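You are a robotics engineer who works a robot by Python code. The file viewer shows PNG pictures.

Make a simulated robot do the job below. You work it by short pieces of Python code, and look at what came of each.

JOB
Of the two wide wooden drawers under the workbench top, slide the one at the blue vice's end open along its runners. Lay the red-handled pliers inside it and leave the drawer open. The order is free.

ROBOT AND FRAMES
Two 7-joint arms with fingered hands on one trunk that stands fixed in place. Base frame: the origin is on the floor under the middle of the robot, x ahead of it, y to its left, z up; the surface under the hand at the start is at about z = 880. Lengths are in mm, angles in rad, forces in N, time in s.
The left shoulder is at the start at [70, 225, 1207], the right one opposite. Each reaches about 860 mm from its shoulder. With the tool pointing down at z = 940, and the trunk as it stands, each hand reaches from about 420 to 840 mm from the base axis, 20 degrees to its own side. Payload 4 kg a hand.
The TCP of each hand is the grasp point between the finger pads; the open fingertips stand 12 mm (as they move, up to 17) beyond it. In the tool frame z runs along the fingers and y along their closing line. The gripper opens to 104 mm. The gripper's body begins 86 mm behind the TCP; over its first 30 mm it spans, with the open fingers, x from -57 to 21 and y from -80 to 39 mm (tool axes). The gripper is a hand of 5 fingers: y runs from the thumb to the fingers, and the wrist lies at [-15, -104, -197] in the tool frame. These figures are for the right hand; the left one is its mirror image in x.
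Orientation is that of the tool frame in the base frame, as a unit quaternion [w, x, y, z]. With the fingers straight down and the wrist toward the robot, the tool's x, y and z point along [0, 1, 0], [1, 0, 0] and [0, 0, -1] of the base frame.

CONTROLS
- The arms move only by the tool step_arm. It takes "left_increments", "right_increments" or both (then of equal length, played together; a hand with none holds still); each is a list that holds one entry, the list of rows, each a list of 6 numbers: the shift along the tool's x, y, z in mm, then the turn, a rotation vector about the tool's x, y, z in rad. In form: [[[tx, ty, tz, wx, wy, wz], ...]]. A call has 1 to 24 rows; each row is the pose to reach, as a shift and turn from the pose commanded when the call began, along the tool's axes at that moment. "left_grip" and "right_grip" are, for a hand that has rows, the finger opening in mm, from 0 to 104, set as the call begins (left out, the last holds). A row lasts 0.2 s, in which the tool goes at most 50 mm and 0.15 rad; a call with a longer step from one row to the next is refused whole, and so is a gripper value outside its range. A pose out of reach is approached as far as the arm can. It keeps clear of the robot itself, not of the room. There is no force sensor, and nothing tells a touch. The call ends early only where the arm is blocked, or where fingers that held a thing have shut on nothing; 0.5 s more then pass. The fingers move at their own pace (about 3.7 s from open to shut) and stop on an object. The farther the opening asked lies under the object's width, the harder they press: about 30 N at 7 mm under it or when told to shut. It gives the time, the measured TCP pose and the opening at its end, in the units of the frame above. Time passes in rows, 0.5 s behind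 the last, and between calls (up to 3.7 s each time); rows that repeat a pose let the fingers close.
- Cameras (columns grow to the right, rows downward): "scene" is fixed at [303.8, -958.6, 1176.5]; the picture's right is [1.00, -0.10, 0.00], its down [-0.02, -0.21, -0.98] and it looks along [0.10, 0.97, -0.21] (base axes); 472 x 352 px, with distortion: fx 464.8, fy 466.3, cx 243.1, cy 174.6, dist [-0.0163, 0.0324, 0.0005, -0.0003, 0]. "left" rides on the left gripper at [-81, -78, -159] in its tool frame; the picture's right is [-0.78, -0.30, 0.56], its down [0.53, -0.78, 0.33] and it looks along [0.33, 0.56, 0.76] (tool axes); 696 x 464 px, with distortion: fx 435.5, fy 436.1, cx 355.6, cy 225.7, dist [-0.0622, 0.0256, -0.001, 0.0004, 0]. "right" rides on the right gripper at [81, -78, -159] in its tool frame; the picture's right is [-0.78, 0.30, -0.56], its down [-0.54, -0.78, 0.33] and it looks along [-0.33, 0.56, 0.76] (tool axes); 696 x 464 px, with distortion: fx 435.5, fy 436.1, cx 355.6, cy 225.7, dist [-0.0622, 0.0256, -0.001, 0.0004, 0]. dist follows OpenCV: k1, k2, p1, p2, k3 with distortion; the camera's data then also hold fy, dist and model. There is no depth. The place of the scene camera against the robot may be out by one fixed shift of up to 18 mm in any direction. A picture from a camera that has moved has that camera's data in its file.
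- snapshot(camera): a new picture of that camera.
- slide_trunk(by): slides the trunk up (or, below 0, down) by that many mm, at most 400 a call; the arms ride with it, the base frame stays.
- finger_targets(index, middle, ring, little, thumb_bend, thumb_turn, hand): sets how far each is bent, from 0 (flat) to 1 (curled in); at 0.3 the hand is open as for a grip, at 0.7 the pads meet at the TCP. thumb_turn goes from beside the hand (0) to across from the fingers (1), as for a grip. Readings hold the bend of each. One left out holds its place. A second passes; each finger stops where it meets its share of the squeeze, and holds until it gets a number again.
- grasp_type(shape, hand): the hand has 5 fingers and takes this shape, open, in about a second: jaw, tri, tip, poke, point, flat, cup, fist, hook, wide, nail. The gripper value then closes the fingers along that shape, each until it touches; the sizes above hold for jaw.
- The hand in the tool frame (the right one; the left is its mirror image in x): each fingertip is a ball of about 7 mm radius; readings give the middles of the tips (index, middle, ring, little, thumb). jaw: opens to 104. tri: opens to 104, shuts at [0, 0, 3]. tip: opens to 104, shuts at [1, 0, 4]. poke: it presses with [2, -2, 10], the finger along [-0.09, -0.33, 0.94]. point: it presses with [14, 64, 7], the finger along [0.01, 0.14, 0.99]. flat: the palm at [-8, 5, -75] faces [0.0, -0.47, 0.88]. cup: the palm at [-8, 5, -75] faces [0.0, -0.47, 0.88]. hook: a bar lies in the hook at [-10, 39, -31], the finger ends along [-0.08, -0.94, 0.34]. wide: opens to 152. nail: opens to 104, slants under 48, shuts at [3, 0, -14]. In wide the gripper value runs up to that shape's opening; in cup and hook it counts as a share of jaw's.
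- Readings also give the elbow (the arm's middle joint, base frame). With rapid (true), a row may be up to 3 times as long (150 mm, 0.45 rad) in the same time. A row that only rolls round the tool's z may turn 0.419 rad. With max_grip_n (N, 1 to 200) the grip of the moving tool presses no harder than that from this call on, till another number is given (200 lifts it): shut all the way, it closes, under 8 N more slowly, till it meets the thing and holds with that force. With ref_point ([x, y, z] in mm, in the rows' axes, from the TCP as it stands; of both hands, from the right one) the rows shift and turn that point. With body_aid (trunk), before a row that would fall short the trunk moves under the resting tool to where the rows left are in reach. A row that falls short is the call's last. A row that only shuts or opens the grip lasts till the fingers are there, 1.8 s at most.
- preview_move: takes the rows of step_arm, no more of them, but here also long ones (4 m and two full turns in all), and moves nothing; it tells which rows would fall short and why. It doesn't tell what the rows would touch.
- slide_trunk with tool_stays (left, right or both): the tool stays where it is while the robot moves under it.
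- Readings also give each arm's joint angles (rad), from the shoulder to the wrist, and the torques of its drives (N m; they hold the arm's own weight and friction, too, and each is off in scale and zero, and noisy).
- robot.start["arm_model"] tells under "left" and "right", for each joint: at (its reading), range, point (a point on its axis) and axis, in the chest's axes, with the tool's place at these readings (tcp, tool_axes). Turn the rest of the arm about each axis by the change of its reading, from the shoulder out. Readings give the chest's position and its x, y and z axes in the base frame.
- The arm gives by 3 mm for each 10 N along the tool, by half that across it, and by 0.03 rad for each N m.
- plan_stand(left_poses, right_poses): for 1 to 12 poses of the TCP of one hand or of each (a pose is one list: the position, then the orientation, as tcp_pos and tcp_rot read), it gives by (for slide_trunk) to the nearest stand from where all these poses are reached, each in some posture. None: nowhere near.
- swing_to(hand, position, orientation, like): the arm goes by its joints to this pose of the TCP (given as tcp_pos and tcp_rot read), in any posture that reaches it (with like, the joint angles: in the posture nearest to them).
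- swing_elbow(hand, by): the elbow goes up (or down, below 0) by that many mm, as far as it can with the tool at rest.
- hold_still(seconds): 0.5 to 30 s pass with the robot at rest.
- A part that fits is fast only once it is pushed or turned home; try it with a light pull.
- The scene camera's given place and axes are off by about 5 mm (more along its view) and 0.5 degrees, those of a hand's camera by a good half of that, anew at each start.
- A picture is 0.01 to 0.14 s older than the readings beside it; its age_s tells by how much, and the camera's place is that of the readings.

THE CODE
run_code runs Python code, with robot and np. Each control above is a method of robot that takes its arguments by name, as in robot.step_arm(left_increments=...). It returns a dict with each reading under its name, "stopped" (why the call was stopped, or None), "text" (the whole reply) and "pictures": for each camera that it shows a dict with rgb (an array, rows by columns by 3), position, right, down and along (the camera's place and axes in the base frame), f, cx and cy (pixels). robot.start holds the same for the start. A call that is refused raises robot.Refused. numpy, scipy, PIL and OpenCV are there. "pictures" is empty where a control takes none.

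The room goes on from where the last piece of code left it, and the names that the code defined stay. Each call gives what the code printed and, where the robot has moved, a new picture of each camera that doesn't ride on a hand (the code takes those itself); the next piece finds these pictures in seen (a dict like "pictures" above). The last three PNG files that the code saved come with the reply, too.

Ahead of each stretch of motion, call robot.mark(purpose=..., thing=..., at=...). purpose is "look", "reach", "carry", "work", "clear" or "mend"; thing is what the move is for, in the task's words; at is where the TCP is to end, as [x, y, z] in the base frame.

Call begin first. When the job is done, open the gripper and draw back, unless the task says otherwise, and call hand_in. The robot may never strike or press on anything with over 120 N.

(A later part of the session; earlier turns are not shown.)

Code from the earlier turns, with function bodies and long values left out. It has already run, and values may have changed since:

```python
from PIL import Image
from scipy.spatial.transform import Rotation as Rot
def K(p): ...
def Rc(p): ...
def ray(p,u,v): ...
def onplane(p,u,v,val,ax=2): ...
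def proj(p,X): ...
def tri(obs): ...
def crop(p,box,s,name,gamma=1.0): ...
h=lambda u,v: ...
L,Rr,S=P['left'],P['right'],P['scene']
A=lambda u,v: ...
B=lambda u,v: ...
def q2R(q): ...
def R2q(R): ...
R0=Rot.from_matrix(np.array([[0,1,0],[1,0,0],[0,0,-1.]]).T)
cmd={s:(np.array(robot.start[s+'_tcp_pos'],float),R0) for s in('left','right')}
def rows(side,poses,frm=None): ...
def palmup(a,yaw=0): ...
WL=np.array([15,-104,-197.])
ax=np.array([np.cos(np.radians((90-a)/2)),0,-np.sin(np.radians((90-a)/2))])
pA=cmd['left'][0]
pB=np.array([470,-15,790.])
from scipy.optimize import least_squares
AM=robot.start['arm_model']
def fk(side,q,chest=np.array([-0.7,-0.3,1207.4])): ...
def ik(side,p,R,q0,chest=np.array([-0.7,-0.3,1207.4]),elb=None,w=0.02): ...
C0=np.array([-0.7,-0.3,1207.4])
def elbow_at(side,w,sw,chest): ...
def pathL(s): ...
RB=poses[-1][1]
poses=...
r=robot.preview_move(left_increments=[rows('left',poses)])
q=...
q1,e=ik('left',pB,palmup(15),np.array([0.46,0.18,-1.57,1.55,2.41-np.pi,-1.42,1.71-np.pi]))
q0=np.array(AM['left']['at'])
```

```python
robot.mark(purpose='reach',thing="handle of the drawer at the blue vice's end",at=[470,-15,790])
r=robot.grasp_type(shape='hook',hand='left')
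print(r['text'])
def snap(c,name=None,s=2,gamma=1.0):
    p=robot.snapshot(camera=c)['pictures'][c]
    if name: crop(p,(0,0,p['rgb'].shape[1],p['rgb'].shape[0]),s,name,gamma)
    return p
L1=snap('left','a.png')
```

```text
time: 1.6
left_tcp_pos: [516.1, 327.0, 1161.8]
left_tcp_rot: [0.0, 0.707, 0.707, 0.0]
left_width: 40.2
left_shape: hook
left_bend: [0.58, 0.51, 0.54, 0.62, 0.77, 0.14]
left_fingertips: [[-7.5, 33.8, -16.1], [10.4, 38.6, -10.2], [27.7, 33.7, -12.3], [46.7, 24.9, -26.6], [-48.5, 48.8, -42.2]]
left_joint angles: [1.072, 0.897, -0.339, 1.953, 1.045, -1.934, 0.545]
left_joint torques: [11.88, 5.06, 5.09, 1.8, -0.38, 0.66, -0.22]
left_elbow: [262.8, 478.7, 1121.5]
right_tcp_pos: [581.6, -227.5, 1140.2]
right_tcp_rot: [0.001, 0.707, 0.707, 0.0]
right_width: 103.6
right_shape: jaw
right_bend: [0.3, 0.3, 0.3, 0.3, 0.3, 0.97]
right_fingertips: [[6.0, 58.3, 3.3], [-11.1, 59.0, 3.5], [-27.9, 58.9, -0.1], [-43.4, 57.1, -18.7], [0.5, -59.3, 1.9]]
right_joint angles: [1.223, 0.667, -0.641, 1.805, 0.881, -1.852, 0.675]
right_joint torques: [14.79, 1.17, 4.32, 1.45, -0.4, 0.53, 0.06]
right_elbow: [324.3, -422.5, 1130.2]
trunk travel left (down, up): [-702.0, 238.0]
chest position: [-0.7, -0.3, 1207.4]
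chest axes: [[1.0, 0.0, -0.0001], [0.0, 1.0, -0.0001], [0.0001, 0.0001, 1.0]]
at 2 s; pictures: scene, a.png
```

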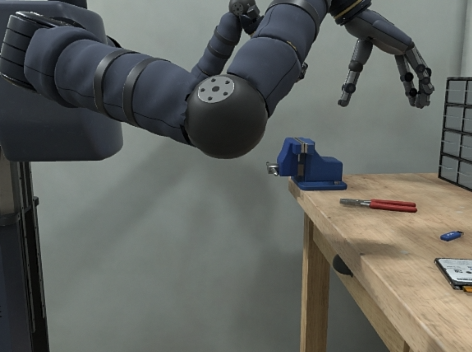

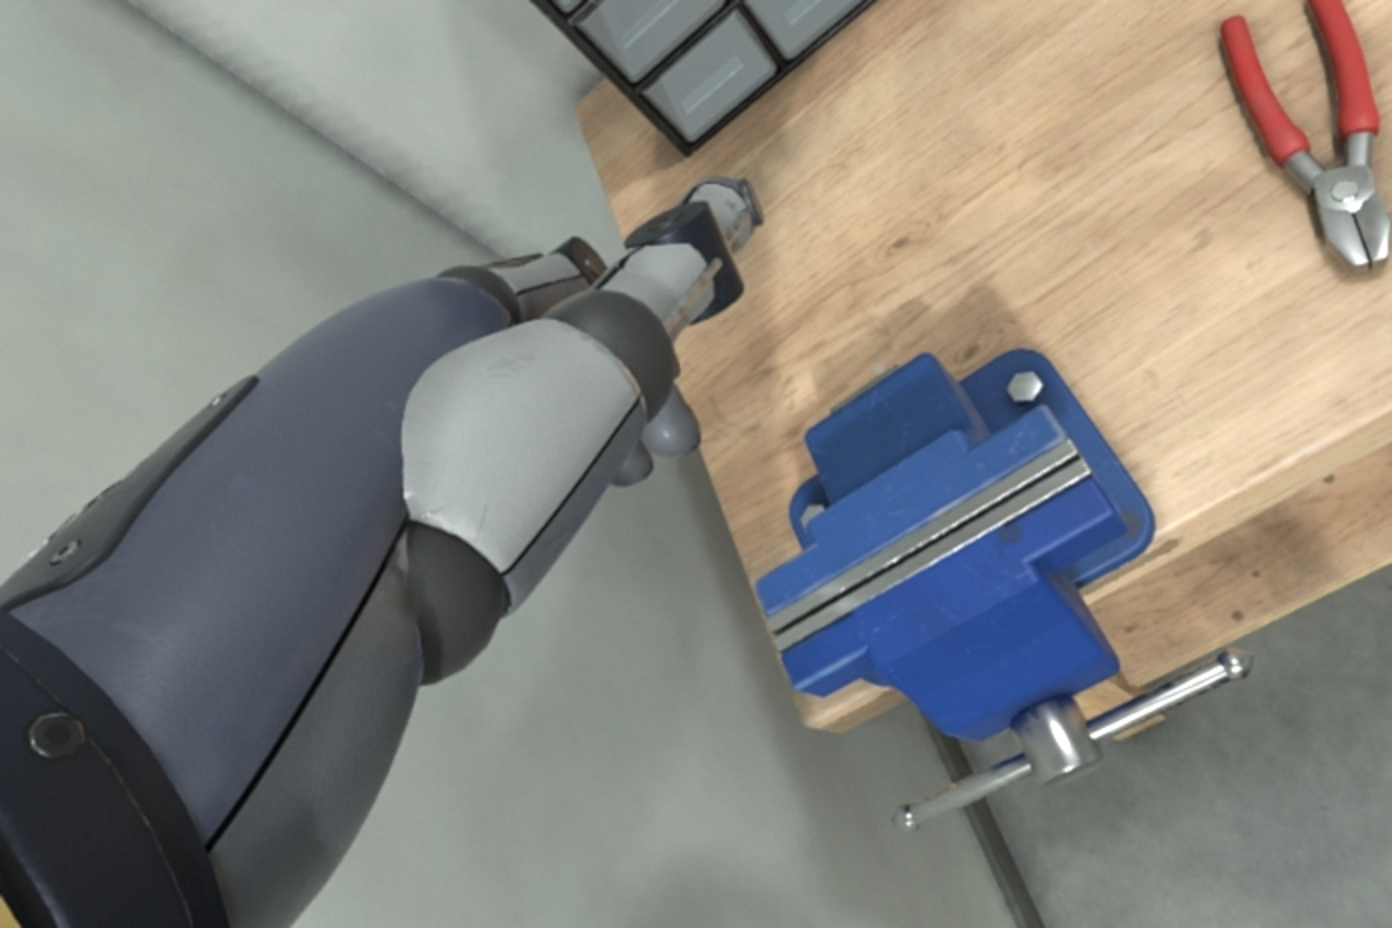

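```python
CAMT={'left':dict(pos=np.array([-81,-78,-159.]),R=(R0.inv().as_matrix()@Rc(L))),'right':dict(pos=np.array([81,-78,-159.]),R=(R0.inv().as_matrix()@Rc(Rr)))}
def vcam(side,p,R):
    M=R.as_matrix()@CAMT[side]['R'];d={k:L[k] for k in('f','fy','cx','cy','dist')}
    d.update(position=p+R.apply(CAMT[side]['pos']),right=M[:,0],down=M[:,1],along=M[:,2]);return d
a=20
ax=np.array([np.cos(np.radians((90-a)/2)),0,-np.sin(np.radians((90-a)/2))])
pB=np.array([470,-25,785.])
def pathL(s):
    R=Rot.from_rotvec(np.pi*s*ax)*R0
    c=np.array([430,130,1060.])
    return (1-s)**2*pA+2*s*(1-s)*c+s*s*pB,R
box=np.array([[x,y,z] for x in np.linspace(-57,59,4) for y in np.linspace(-52,74,4) for z in np.linspace(-129,-3,4)])
def dbox(pts,lo,hi): return np.linalg.norm(np.maximum(0,np.maximum(np.array(lo)-pts,pts-np.array(hi))),axis=1).min()
for s in np.linspace(0,1,11):
    p,R=pathL(s);pts=p+R.apply(box)
    print(round(s,1),p.round(),'vice',round(dbox(pts,[490,232,880],[700,410,1005])),'bench',round(dbox(pts,[560,-1000,840],[1000,450,880])),proj(vcam('left',p,R),[610,-20,770]).round())
print(robot.preview_move(left_increments=[rows('left',[pathL(s) for s in np.linspace(0,0.999,23)[1:]])])['text'])
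```

```text
0.0 [ 516.  327. 1162.] vice 160 bench 285 [[810. 134.]]
0.1 [ 500.  288. 1140.] vice 122 bench 246 [[792.   3.]]
0.2 [ 487.  250. 1114.] vice 91 bench 204 [[ 717. -104.]]
0.3 [ 476.  213. 1085.] vice 79 bench 162 [[ 601. -161.]]
0.4 [ 467.  176. 1053.] vice 81 bench 126 [[ 475. -156.]]
0.5 [ 462.  140. 1017.] vice 98 bench 100 [[ 372. -101.]]
0.6 [458. 106. 977.] vice 120 bench 81 [[308. -17.]]
0.7 [457.  72. 934.] vice 136 bench 57 [[287.  73.]]
0.8 [459.  39. 888.] vice 150 bench 54 [[305. 156.]]
0.9 [463.   6. 838.] vice 173 bench 79 [[355. 221.]]
1.0 [470. -25. 785.] vice 209 bench 107 [[434. 262.]]
every row is in reach
left fingertips at the last pose, as now bent (base frame): [[466.0, -17.0, 749.0], [473.0, -35.0, 747.0], [469.0, -53.0, 750.0], [453.0, -72.0, 754.0], [447.0, 23.0, 726.0]]
at 2 s; pictures: scene
```

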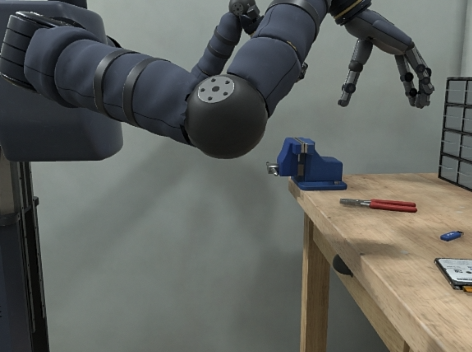

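```python
def go(side,poses,grip=None,show=True,**kw):
    args={side+'_increments':[rows(side,poses)]}
    if grip is not None: args[side+'_grip']=grip
    r=robot.step_arm(**args,**kw)
    cmd[side]=(np.array(poses[-1][0],float),poses[-1][1])
    pm=np.array(r[side+'_tcp_pos']);Rm=q2R(r[side+'_tcp_rot'])
    if show or r['stopped']:
        print('t',r['time'],'stopped',r['stopped'],'pos',pm,'err',pm-cmd[side][0],'rot err',(Rm*cmd[side][1].inv()).as_rotvec(),'width',r[side+'_width'])
        print(' q',r[side+'_joint angles'],'tau',r[side+'_joint torques'],'elbow',r[side+'_elbow'],'chest',r['chest position'])
        print(' bend',r[side+'_bend'],'tips',(pm+Rm.apply(np.array(r[side+'_fingertips']))).round(1).tolist())
    if r['stopped']: print(r['text'])
    return r
pB=np.array([470,-10,780.])
robot.mark(purpose='reach',thing="handle of the drawer at the blue vice's end",at=pB.tolist())
ss=np.linspace(0,1,24)[1:]
r=go('left',[pathL(s) for s in ss[:16]])
L2=snap('left','a.png')
if not r['stopped'] and np.linalg.norm(np.array(r['left_tcp_pos'])-cmd['left'][0])<8:
    r=go('left',[pathL(s) for s in ss[16:]])
    L3=snap('left','b.png')
```

```text
t 5.5 stopped None pos [456.3  79.6 934.6] err [-1.033 -0.897  0.671] rot err [-0.    -0.003  0.006] width 40.2
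 q [1.532, 0.0, -2.244, 2.047, 0.503, -1.969, 0.202] tau [13.07, 0.69, 5.08, 2.62, -0.61, -0.75, -0.18] elbow [399.3, 207.9, 1184.0] chest [-0.7, -0.1, 1207.8]
 bend [0.59, 0.52, 0.58, 0.67, 0.78, 0.14] tips [[456.7, 58.6, 904.0], [471.8, 49.7, 913.3], [472.9, 38.2, 929.6], [465.9, 22.7, 948.6], [424.8, 57.1, 863.6]]
t 7.3 stopped None pos [470.3  -9.5 780.8] err [0.3 0.5 0.8] rot err [ 0.005 -0.002  0.002] width 40.2
 q [1.007, -0.079, -2.391, 1.47, -0.124, -1.719, -0.766] tau [11.74, -2.12, 4.52, 2.8, -0.72, -0.8, -0.27] elbow [338.1, 186.7, 1019.3] chest [-0.7, -0.5, 1207.3]
 bend [0.59, 0.52, 0.58, 0.67, 0.78, 0.14] tips [[466.7, -1.0, 744.8], [473.7, -19.5, 742.4], [466.0, -37.5, 746.0], [449.0, -55.9, 750.6], [446.6, 40.2, 721.7]]
at 7 s; pictures: scene, a.png, b.png
```

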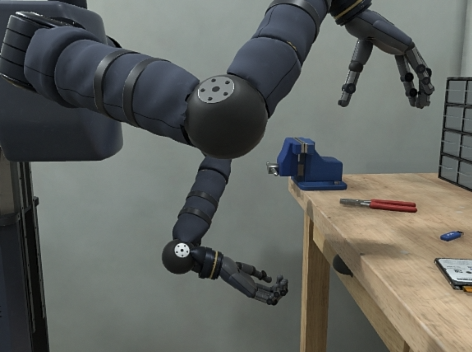

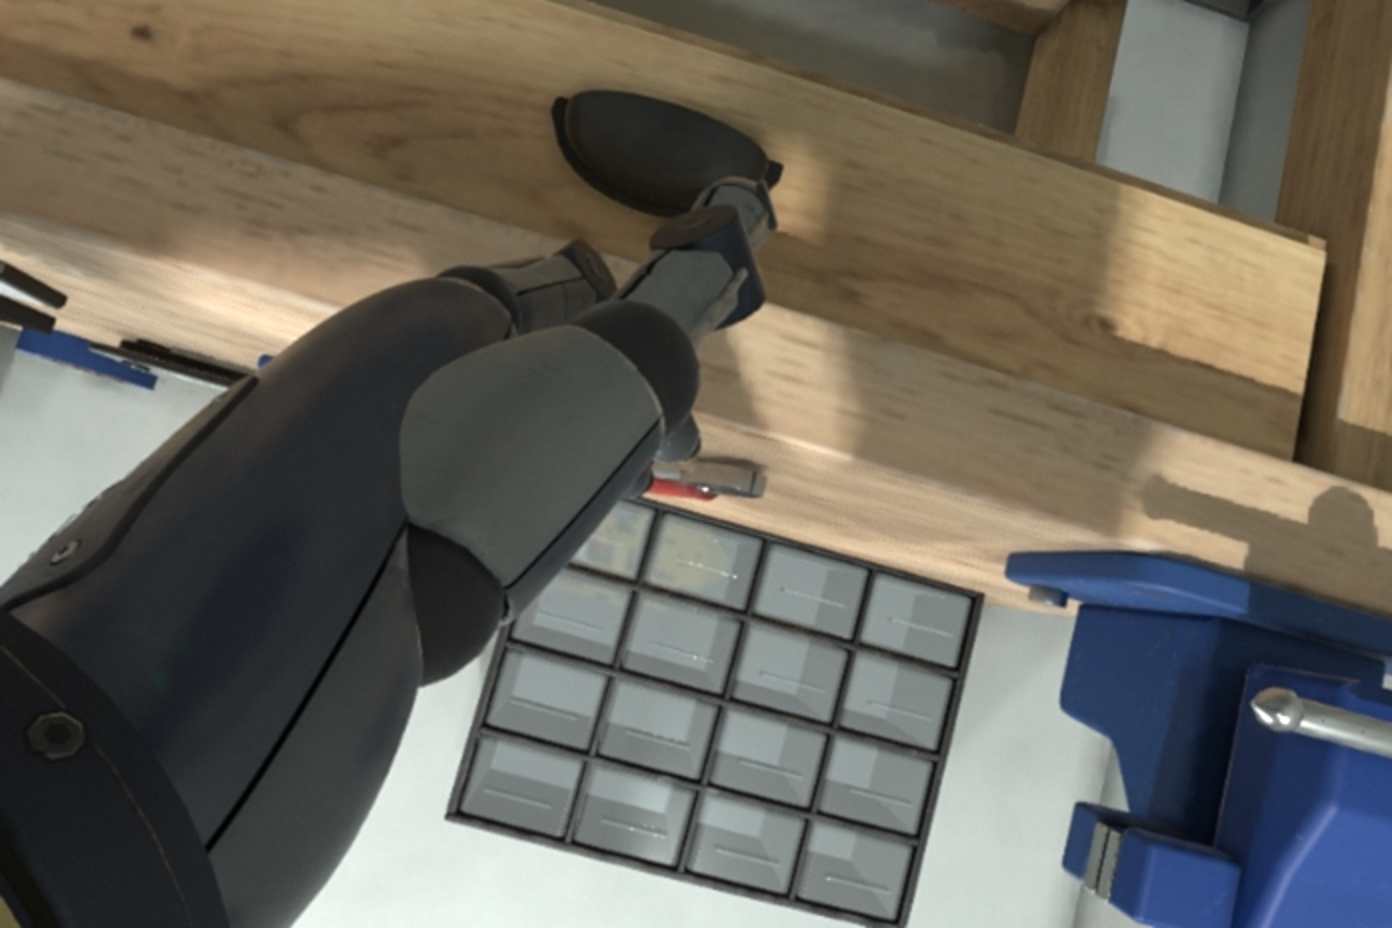

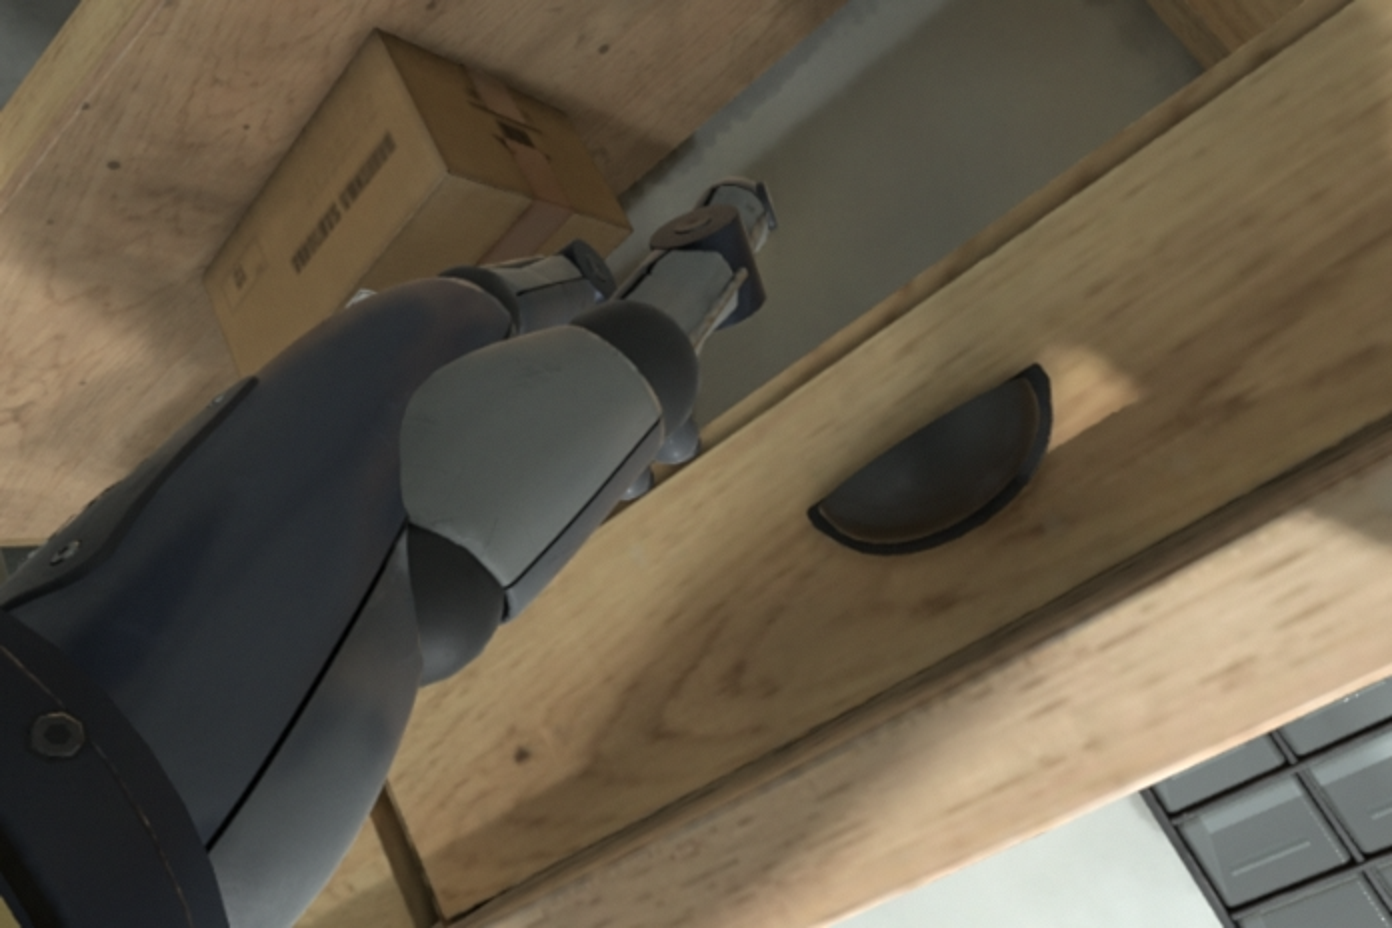

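```python
S3=seen['scene']
crop(L2,(265,30,405,120),9,'a.png',0.6)
crop(L3,(395,170,535,290),9,'b.png',0.6)
crop(S3,(200,235,370,320),8,'c.png',0.6)
print('ear R',tri([(L2,*h(557,98)),(L3,*h(808,513))]))
print('ear L',tri([(L2,*h(782,166)),(L3,*h(1037,364))]))
print('knot',tri([(L2,*h(143,33)),(L3,*h(521,755))]))
print('corner',tri([(L2,*h(1325,252)),(S,*A(200,475))]))
print('pl tip',tri([(L2,*h(757,487)),(L,*h(1370,266))]))
print('org corner',tri([(L2,*h(984,594)),(L,*h(689,156))]),tri([(L2,*h(984,594)),(L,*h(689,156)),(S,*h(877,356))]))
print('vice ball',tri([(L2,*h(1276,710)),(L,*h(1237,663))]))
```

```text
ear R (array([622.885, -27.284, 746.147]), [1.6, 1.6])
ear L (array([621.858,  75.076, 745.848]), [1.2, 1.2])
knot (array([ 629.476, -208.952,  769.03 ]), [1.4, 1.4])
corner (array([644.198, 350.557, 693.004]), [3.9, 3.9])
pl tip (array([630.603,  98.533, 885.563]), [3.0, 3.0])
org corner (array([1021.083,  369.413,  874.805]), [2.8, 2.8]) (array([1034.848,  372.251,  870.979]), [5.8, 5.2, 4.7])
vice ball (array([497.89 , 244.005, 921.118]), [2.8, 2.8])
at 7 s; pictures: a.png, b.png, c.png
```

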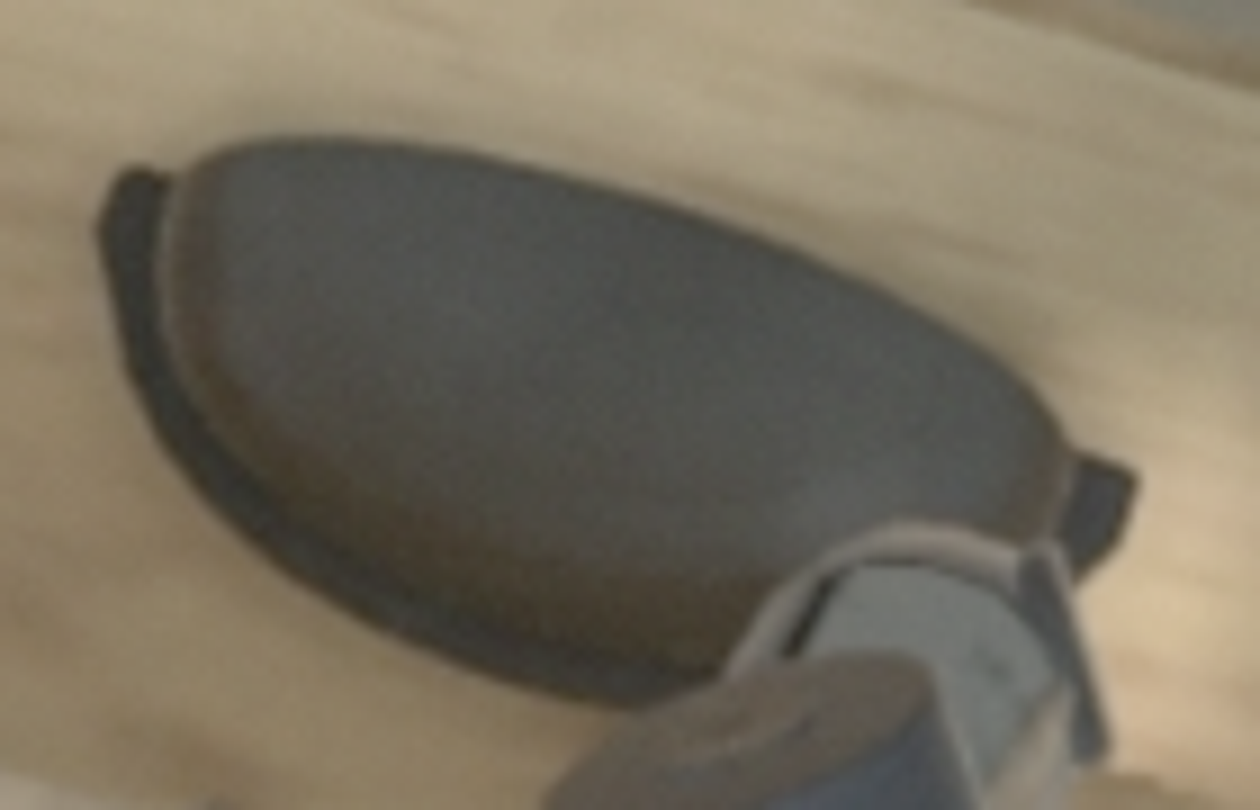

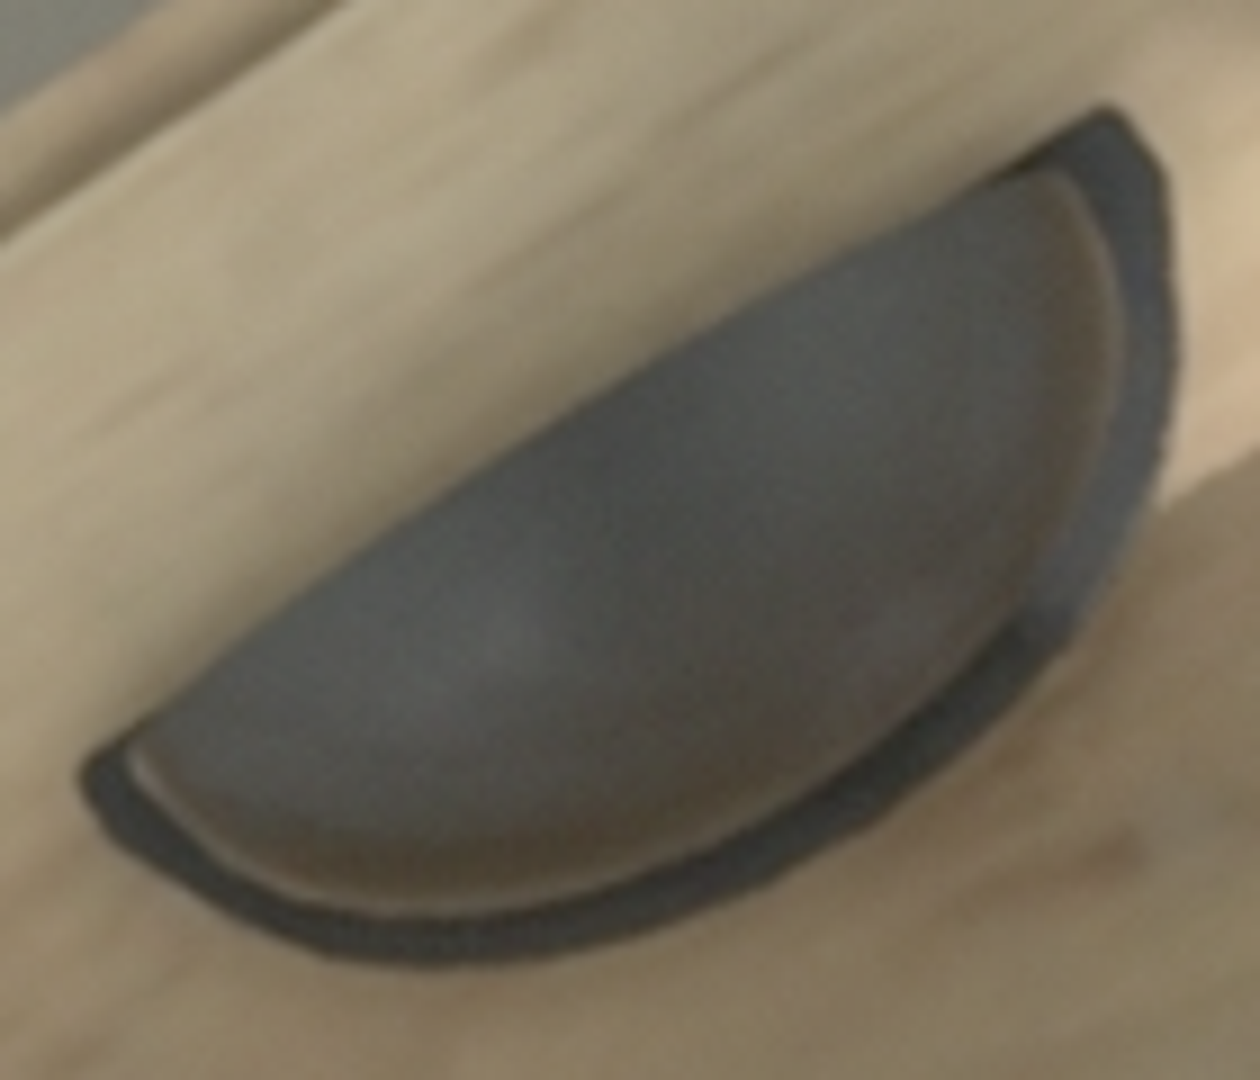

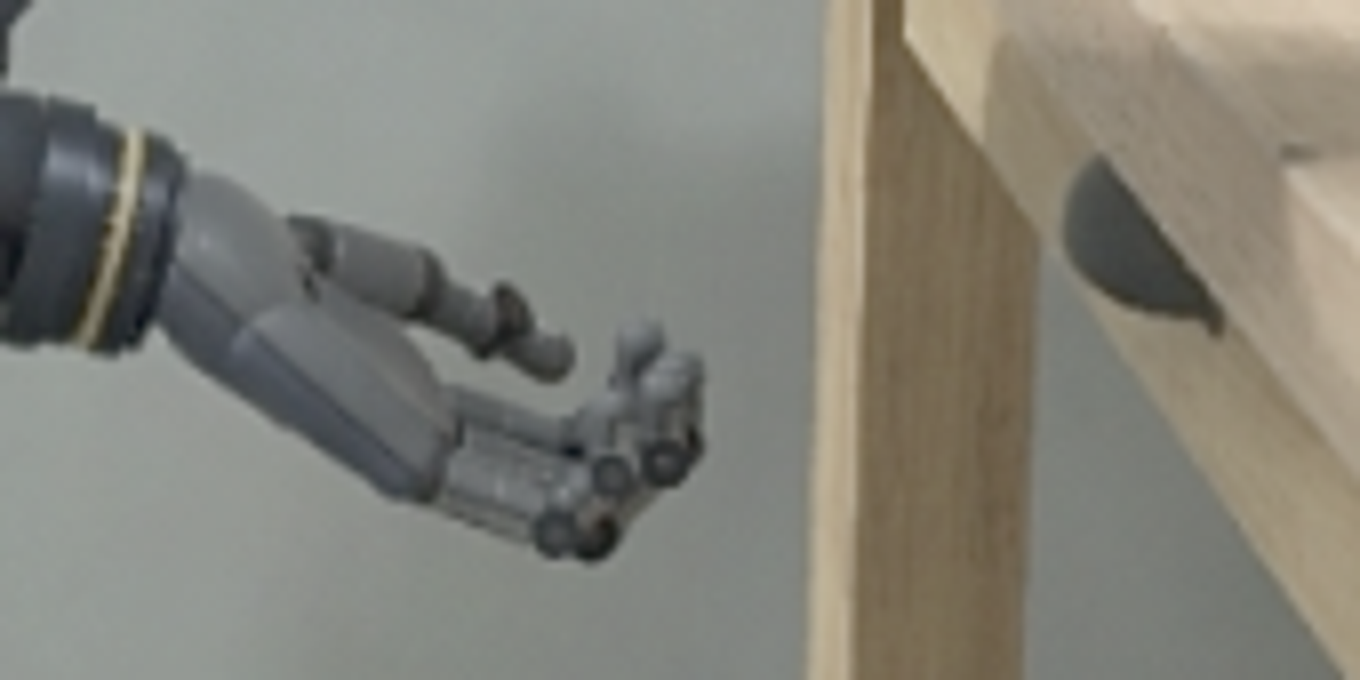

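```python
from PIL import ImageDraw
def overlay(p,box,s,name,pts,rad=7,gamma=0.7):
    a_=p['rgb'].astype(float)/255;im=Image.fromarray((a_**gamma*255).astype(np.uint8)).crop(box)
    im=im.resize((im.width*s,im.height*s),Image.BICUBIC);d=ImageDraw.Draw(im)
    for X in pts:
        u,v=proj(p,X)[0];dep=(np.array(X)-p['position'])@p['along'];rr=max(rad*p['f']/dep*s,1.5)
        u=(u+0.5-box[0])*s;v=(v+0.5-box[1])*s
        d.ellipse([u-rr,v-rr,u+rr,v+rr],outline=(0,255,0))
    im.save(name)
def tips(r,side): return np.array(r[side+'_tcp_pos'])+q2R(r[side+'_tcp_rot']).apply(np.array(r[side+'_fingertips']))
rB=r
overlay(L,(240,140,460,464),4,'a.png',tips(robot.start,'left'))
overlay(L3,(290,70,410,270),6,'b.png',tips(rB,'left'))
overlay(S3,(250,255,310,315),16,'c.png',tips(rB,'left'))
a2=lambda u,v:(265+u/9-0.5,30+v/9-0.5)
b3=lambda u,v:(395+u/9-0.5,170+v/9-0.5)
for uv in[(130,168),(175,178),(220,148),(300,136),(400,142),(500,158),(600,183),(700,216),(800,255),(900,303),(1000,372),(1050,425),(1070,452),(1138,475)]:
    print(onplane(L2,*a2(*uv),746))
```

```text
[620.833 -27.98  746.   ]
[620.133 -23.422 746.   ]
[611.837 -18.462 746.   ]
[605.197 -10.39  746.   ]
[600.846  -0.707 746.   ]
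[598.299   8.798 746.   ]
[597.313  18.256 746.   ]
[597.695  27.777 746.   ]
[599.105  37.436 746.   ]
[602.103  47.386 746.   ]
[608.977  58.091 746.   ]
[616.023  64.17  746.   ]
[620.049  66.857 746.   ]
[620.404  73.863 746.   ]
at 7 s; pictures: a.png, b.png, c.png
```

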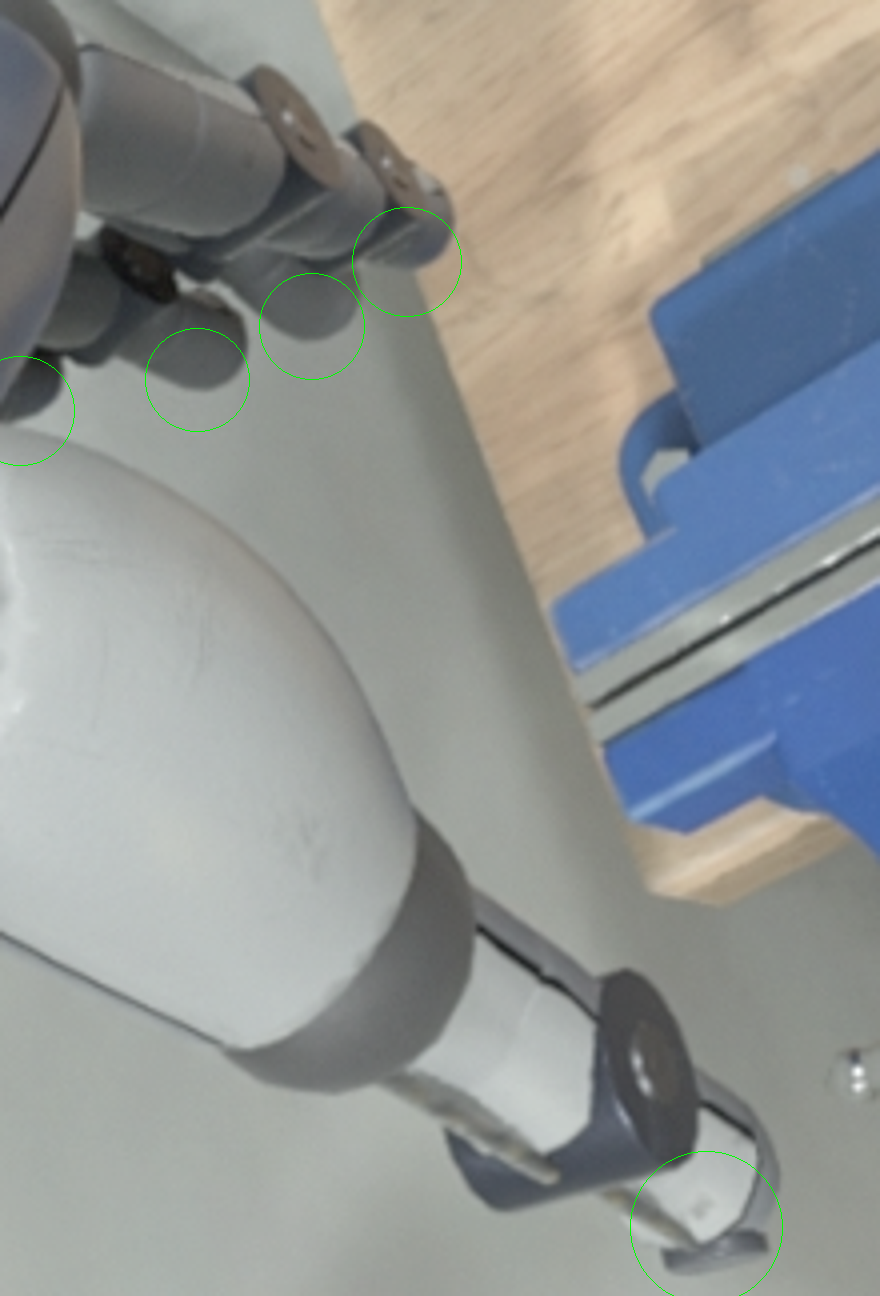

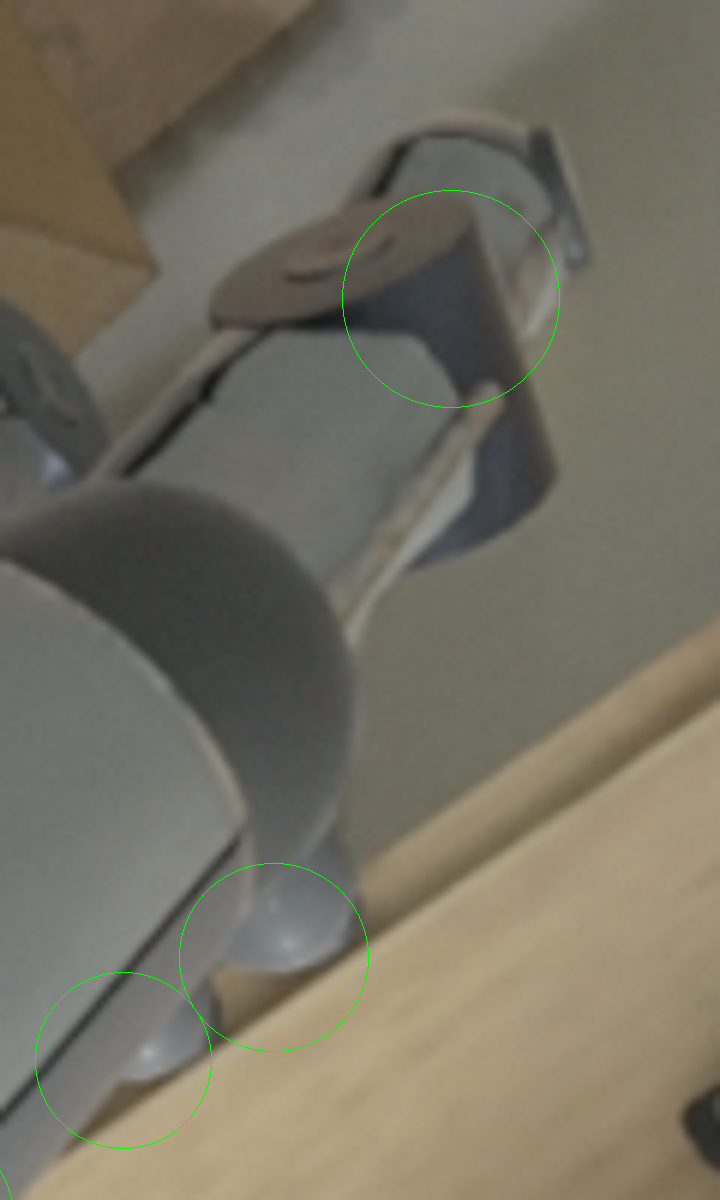

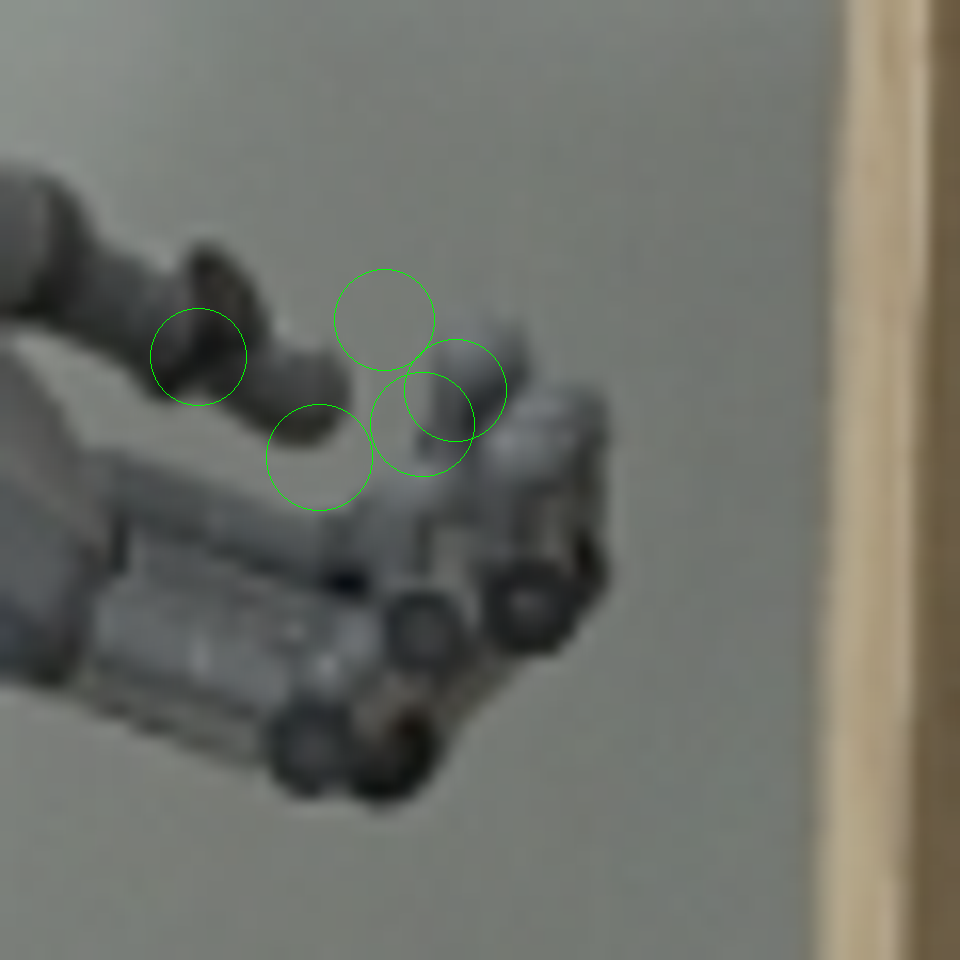

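```python
cp=lambda box,s:(lambda u,v:(box[0]+u/s-0.5,box[1]+v/s-0.5))
for p in(L,L1,L2,L3):p['name']='left'
Rr['name']='right';S['name']='scene';S3['name']='scene'
f1=cp((240,140),4);f2=cp((290,70),6);f3=cp((250,255),16)
tl=tips(robot.start,'left');tr=tips(robot.start,'right');tb=tips(rB,'left')
known=[(L,f1(405,218),tl[0],1.5),(L,f1(310,290),tl[1],1.2),(L,f1(197,339),tl[2],1.2),(L,f1(12,368),tl[3],2),(L,f1(715,1175),tl[4],3),
(L3,f2(275,885),tb[1],1.5),(L3,f2(135,1000),tb[2],2),(L3,f2(465,215),tb[4],2.5),
(S3,f3(480,362),tb[0],.6),(S3,f3(555,432),tb[1],.6),(S3,f3(300,397),tb[4],.6),
(S,h(686,202),tr[4],1.0),
(Rr,h(747,421),tr[0],2),(Rr,h(795,455),tr[1],2),(Rr,h(850,483),tr[2],2)]
feats={'earR':[(L2,a2(126,166)),(L3,b3(76,773)),(S,B(580,668))],
'earL':[(L2,a2(1140,473)),(L3,b3(1112,100))],
'knot':[(L2,h(143,33)),(L3,h(521,755))],
'corner':[(L2,h(1325,252)),(S,A(200,475))],
'pltip':[(L2,h(757,487)),(L,h(1370,266)),(S,A(362,248))],
'org':[(L2,h(984,594)),(L,h(689,156)),(S,h(877,356))],
'ball':[(L2,h(1276,710)),(L,h(1237,663)),(S,h(551,346))],
'h1':[(L,h(1235,28)),(Rr,h(87,62)),(S,A(802,268))],
'h2':[(Rr,h(142,131)),(S,A(808,298))],
'hdd':[(Rr,h(613,496)),(S,h(869,517))],
}
def corr(p,D):
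    d=D[p['name']];M=Rc(p);M2=M@Rot.from_rotvec(d[3:]).as_matrix();q=dict(p)
    q.update(position=np.array(p['position'])+M@d[:3],right=M2[:,0],down=M2[:,1],along=M2[:,2]);return q
def ba(feats,known,verbose=True):
    names=list(feats);X0=[tri([(p,*uv) for p,uv in feats[n]])[0] for n in names]
    sg=np.array([2.5]*3+[.004]*3+[2.5]*3+[.004]*3+[11]*3+[.007]*3)
    def f(x):
        D={'left':x[:6],'right':x[6:12],'scene':x[12:18]};e=[x[:18]/sg]
        for p,uv,X,s in known:e.append((proj(corr(p,D),X)[0]-uv)/s)
        for i,n in enumerate(names):
            for p,uv in feats[n]:e.append((proj(corr(p,D),x[18+3*i:21+3*i])[0]-uv)/0.8)
        return np.concatenate(e)
    s=least_squares(f,np.concatenate([np.zeros(18),*X0]),loss='soft_l1',x_scale=np.concatenate([sg,np.ones(3*len(names))*3]))
    x=s.x;D={'left':x[:6],'right':x[6:12],'scene':x[12:18]}
    if verbose:
        print(D);print('known res',s.fun[18:18+2*len(known)].round(1))
        for i,n in enumerate(names):print(n,x[18+3*i:21+3*i].round(1),[(proj(corr(p,D),x[18+3*i:21+3*i])[0]-uv).round(1).tolist() for p,uv in feats[n]])
    return D,{n:x[18+3*i:21+3*i] for i,n in enumerate(names)}
del feats['hdd']
D,X=ba(feats,known)
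zz=(X['earR'][2]+X['earL'][2])/2
for uv in[(130,168),(175,178),(220,148),(300,136),(400,142),(500,158),(600,183),(700,216),(800,255),(900,303),(1000,372),(1050,425),(1070,452),(1138,475)]:
    print(onplane(corr(L2,D),*a2(*uv),zz))
xf=(X['earR'][0]+X['earL'][0])/2
print('cup top',onplane(corr(L3,D),*b3(790,820),xf,0),'drawer bottom',onplane(corr(L3,D),*h(850,350),xf+2,0),'drawer top',onplane(corr(L3,D),*h(1050,605),xf+2,0),'right end',onplane(corr(L3,D),*h(445,918),xf+2,0))
for z in(876,880):
  print('edge',onplane(corr(L,D),*h(808,725),z),onplane(corr(L,D),*h(1391,410),z),onplane(corr(Rr,D),*h(0,578),z),onplane(corr(Rr,D),*h(560,860),z))
```

```text
{'left': array([-0.028,  6.344, -0.32 ,  0.004, -0.002,  0.   ]), 'right': array([-1.01 , -4.606, -1.28 ,  0.003, -0.002,  0.   ]), 'scene': array([-7.477, -0.774, 12.027,  0.002, -0.005,  0.   ])}
known res [  1.1   0.2   1.3  -0.9   1.1   0.1   1.7  -0.   -0.3  -0.6 -16.1  11.7
 -17.   12.3  -0.5  -0.1   0.4  -0.3   0.2  -0.1  -0.7  -0.2   0.1   0.2
  -0.2  -0.1   0.1  -0.2   0.1   0.1]
earR [621.1 -28.4 750.1] [[-0.1, -0.6], [0.6, 0.2], [0.2, 0.3]]
earL [624.1  73.8 748.8] [[-1.0, -0.2], [0.5, -0.3]]
knot [ 629.9 -211.1  772.9] [[0.1, 0.0], [-0.1, 0.0]]
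corner [623.8 335.1 706.8] [[-0.0, 0.2], [-0.2, 0.5]]
pltip [625.7 100.8 889.8] [[-0.4, -0.3], [-0.3, 0.1], [-0.7, -1.4]]
org [1016.4  369.2  877.9] [[0.0, -0.1], [0.1, 0.1], [0.2, -0.5]]
ball [495.1 245.5 926.3] [[-0.1, 0.1], [-0.1, 0.2], [0.2, 0.5]]
h1 [789.4  57.  884.4] [[0.0, -0.2], [-0.1, -0.1], [-0.1, 0.5]]
h2 [773.6  18.3 885. ] [[0.0, -0.0], [-0.1, 0.0]]
[623.561 -28.251 749.488]
[622.868 -23.651 749.488]
[614.558 -18.63  749.488]
[607.914 -10.472 749.488]
[603.568  -0.691 749.488]
[601.031   8.906 749.488]
[600.062  18.452 749.488]
[600.464  28.058 749.488]
[601.898  37.799 749.488]
[604.926  47.828 749.488]
[611.842  58.604 749.488]
[618.919  64.712 749.488]
[622.96   67.408 749.488]
[623.33   74.471 749.488]
cup top [622.628  21.173 784.44 ] drawer bottom [624.628  18.875 704.717] drawer top [624.628  30.6   824.531] right end [ 624.628 -288.86   821.969]
edge [568.74  448.689 876.   ] [568.169 131.669 876.   ] [568.265 -62.902 876.   ] [ 562.046 -331.16   876.   ]
edge [567.527 446.896 880.   ] [566.962 132.731 880.   ] [567.672 -63.668 880.   ] [ 561.511 -329.401  880.   ]
at 7 s; pictures: none, as the robot has not moved
```

```python
known[5]=(L3,f2(275,885),tb[0],1.5);known[6]=(L3,f2(135,1000),tb[1],2)
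D,X=ba(feats,known)
robot.mark(purpose='reach',thing="handle of the drawer at the blue vice's end",at=[620,33,725])
r=robot.finger_targets(index=0.765,middle=0.77,ring=0.755,little=0.4,hand='left')
print(r['left_bend'],r['left_fingertips'],r['left_shape']);print(tips(r,'left'))
S4=snap('scene');S4['name']='scene'
overlay(corr(S4,D),(230,245,310,315),14,'c.png',tips(r,'left'))
L4=snap('left','b.png');L4['name']='left'
print(robot.snapshot(camera='scene').keys())
```

```text
{'left': array([ 0.387,  5.954,  0.463,  0.004, -0.003,  0.   ]), 'right': array([-1.006, -4.605, -1.304,  0.003, -0.002,  0.   ]), 'scene': array([-7.8  , -1.022, 12.428,  0.002, -0.005,  0.001])}
known res [ 0.6  0.6  0.7 -0.4  0.4  0.7  1.2  0.4 -0.5  0.   0.1  0.2 -0.8 -0.4
 -0.9  0.   0.3 -0.3  0.2 -0.1 -0.7 -0.2  0.1  0.2 -0.2 -0.1  0.1 -0.2
  0.1  0.1]
earR [621.2 -28.  749.9] [[-0.1, -0.6], [0.7, 0.2], [0.2, 0.3]]
earL [624.4  73.9 748.6] [[-1.1, -0.2], [0.6, -0.3]]
knot [ 629.9 -210.4  772.6] [[0.1, 0.0], [-0.1, 0.0]]
corner [624.  334.8 706.8] [[-0.0, 0.1], [-0.2, 0.5]]
pltip [626.1 101.  889.4] [[-0.5, -0.3], [-0.3, 0.1], [-0.6, -1.4]]
org [1016.5  369.   877.6] [[0.1, -0.1], [0.1, 0.1], [0.2, -0.5]]
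ball [495.6 245.5 925.8] [[-0.2, 0.1], [-0.1, 0.3], [0.3, 0.6]]
h1 [789.6  57.2 884.1] [[0.0, -0.2], [-0.1, -0.1], [-0.1, 0.5]]
h2 [773.7  18.4 884.8] [[0.0, -0.0], [-0.1, 0.0]]
[0.72, 0.71, 0.71, 0.72, 0.78, 0.14] [[-6.8, 10.5, -7.6], [11.1, 10.3, -3.6], [28.1, 9.0, -6.6], [42.6, 11.0, -20.4], [-49.5, 47.6, -42.6]] fingers
[[465.97   -3.982 769.266]
 [469.73  -21.873 770.762]
 [466.526 -38.885 770.931]
 [454.263 -53.411 764.351]
 [445.413  38.761 722.628]]
dict_keys(['stopped', 'text', 'taken', 'pictures'])
at 8 s; pictures: scene, c.png, b.png
```

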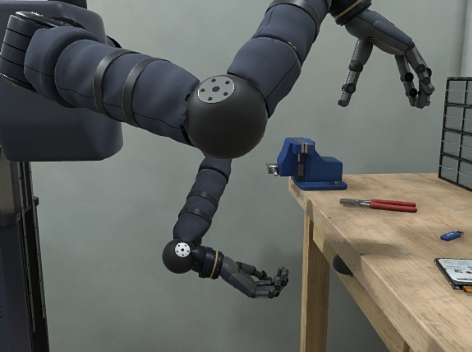

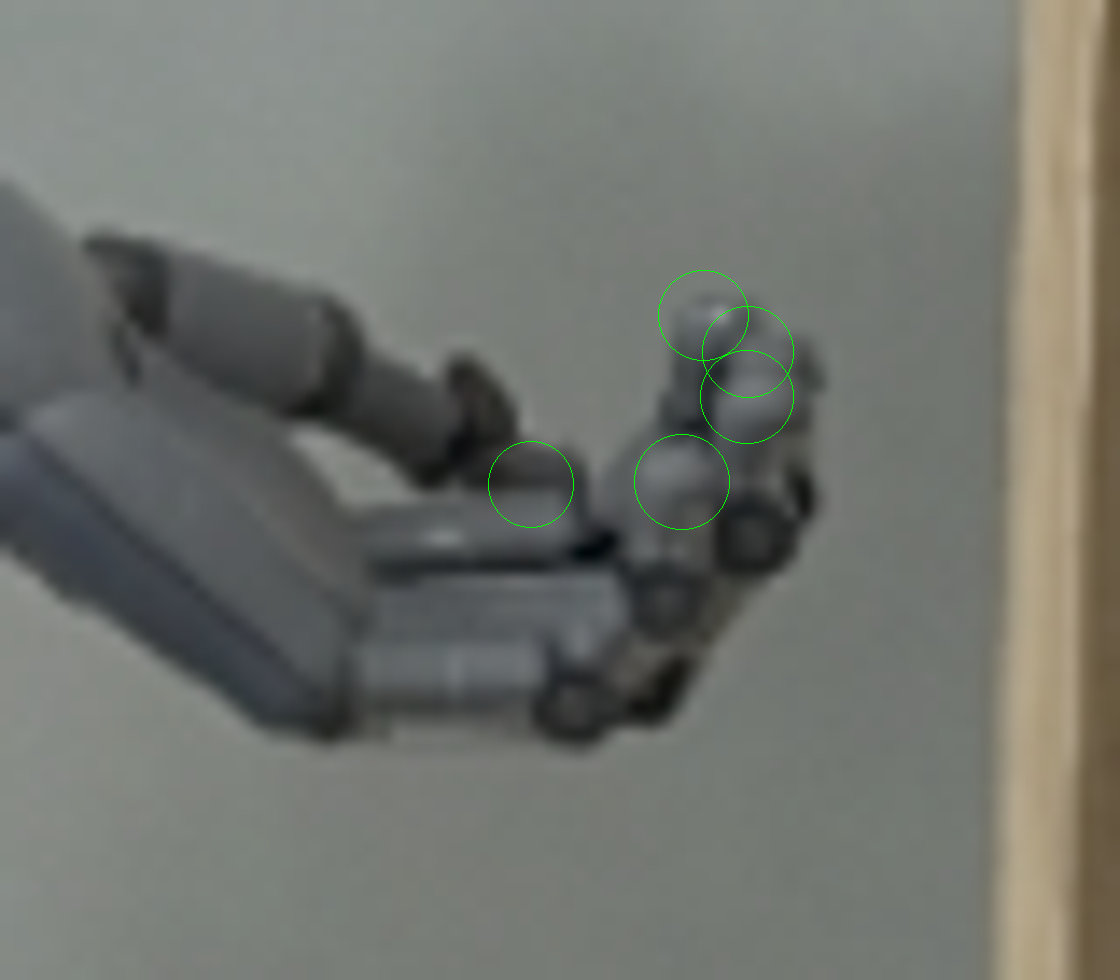

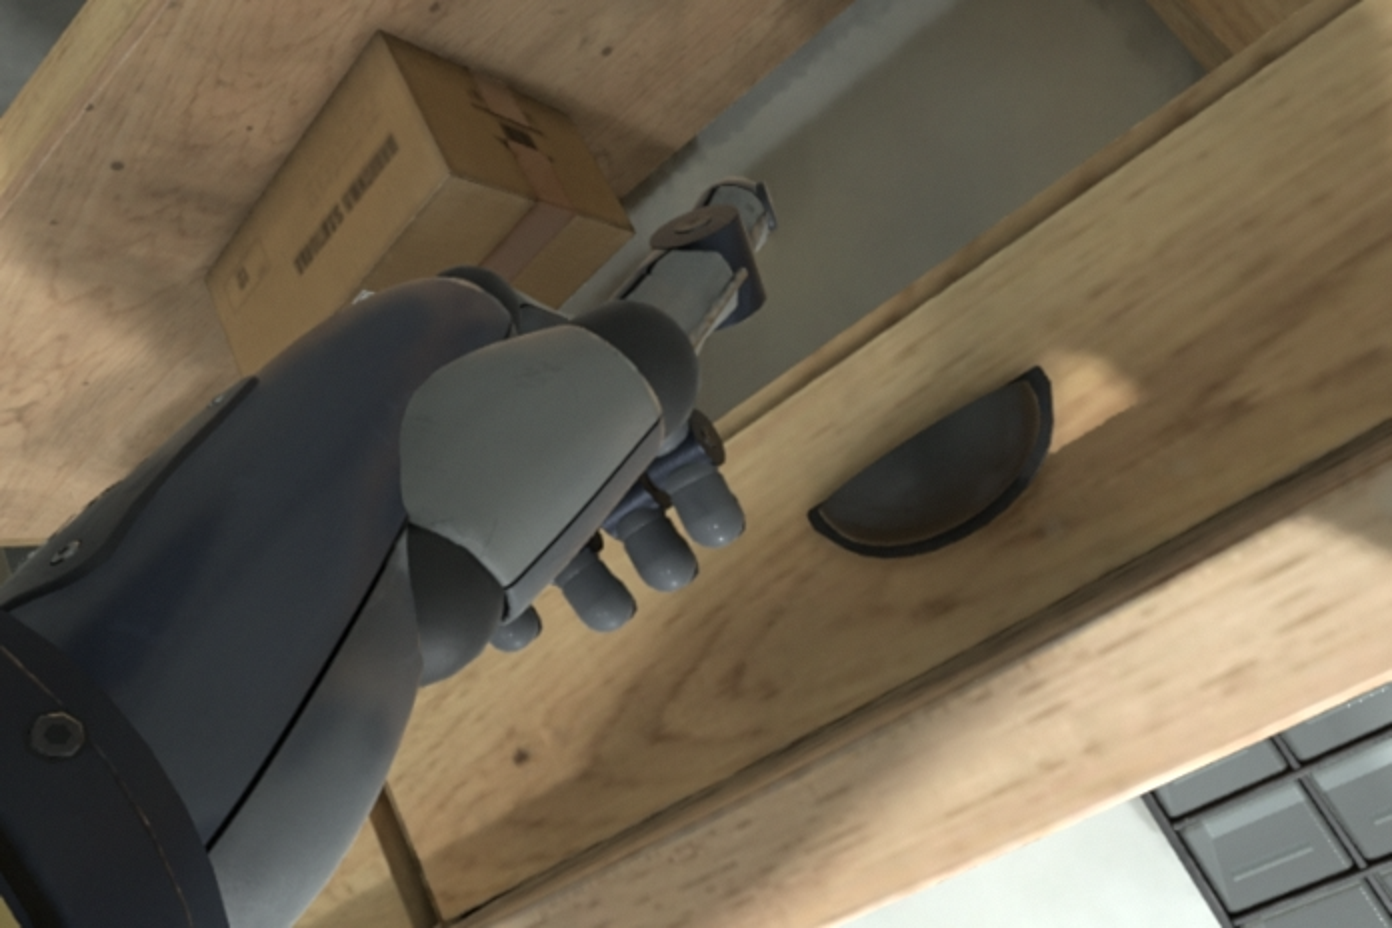

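```python
print(r['text'])
pv=robot.preview_move(left_increments=[[[0,0,0,0,0,0]]]);print(pv['text'])
S5=snap('scene');S5['name']='scene'
overlay(corr(S5,D),(230,245,310,315),14,'c.png',tips(r,'left'))
L5=snap('left','b.png');L5['name']='left'
print(robot.snapshot(camera='scene')['text'])
```

```text
time: 8.5
left_tcp_pos: [469.6, -10.8, 781.7]
left_tcp_rot: [0.58, -0.407, 0.407, -0.577]
left_width: 50.7
left_shape: fingers
left_bend: [0.72, 0.71, 0.71, 0.72, 0.78, 0.14]
left_fingertips: [[-6.8, 10.5, -7.6], [11.1, 10.3, -3.6], [28.1, 9.0, -6.6], [42.6, 11.0, -20.4], [-49.5, 47.6, -42.6]]
left_joint angles: [1.009, -0.077, -2.391, 1.473, -0.12, -1.719, -0.764]
left_joint torques: [10.63, -2.56, 4.12, 3.08, -0.79, -0.8, -0.27]
left_elbow: [342.2, 186.3, 1017.5]
right_tcp_pos: [581.8, -227.6, 1139.9]
right_tcp_rot: [0.001, 0.707, 0.707, 0.0]
right_width: 103.6
right_shape: jaw
right_bend: [0.3, 0.3, 0.3, 0.3, 0.3, 0.97]
right_fingertips: [[6.0, 58.3, 3.3], [-11.1, 59.0, 3.5], [-27.9, 58.9, -0.1], [-43.4, 57.1, -18.7], [0.5, -59.3, 1.9]]
right_joint angles: [1.223, 0.667, -0.642, 1.805, 0.881, -1.852, 0.675]
right_joint torques: [14.69, 1.1, 4.62, 1.26, -0.45, 0.53, 0.07]
right_elbow: [326.0, -419.0, 1132.7]
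trunk travel left (down, up): [-702.0, 238.0]
chest position: [-0.7, -0.6, 1207.3]
chest axes: [[1.0, 0.0, -0.0002], [0.0, 1.0, 0.0001], [0.0002, -0.0001, 1.0]]
every row is in reach
left fingertips at the last pose, as now bent (base frame): [[467.0, -3.0, 768.0], [470.0, -21.0, 770.0], [467.0, -38.0, 771.0], [454.0, -53.0, 763.0], [447.0, 39.0, 721.0]]
taken
at 8 s; pictures: scene, c.png, b.png
```

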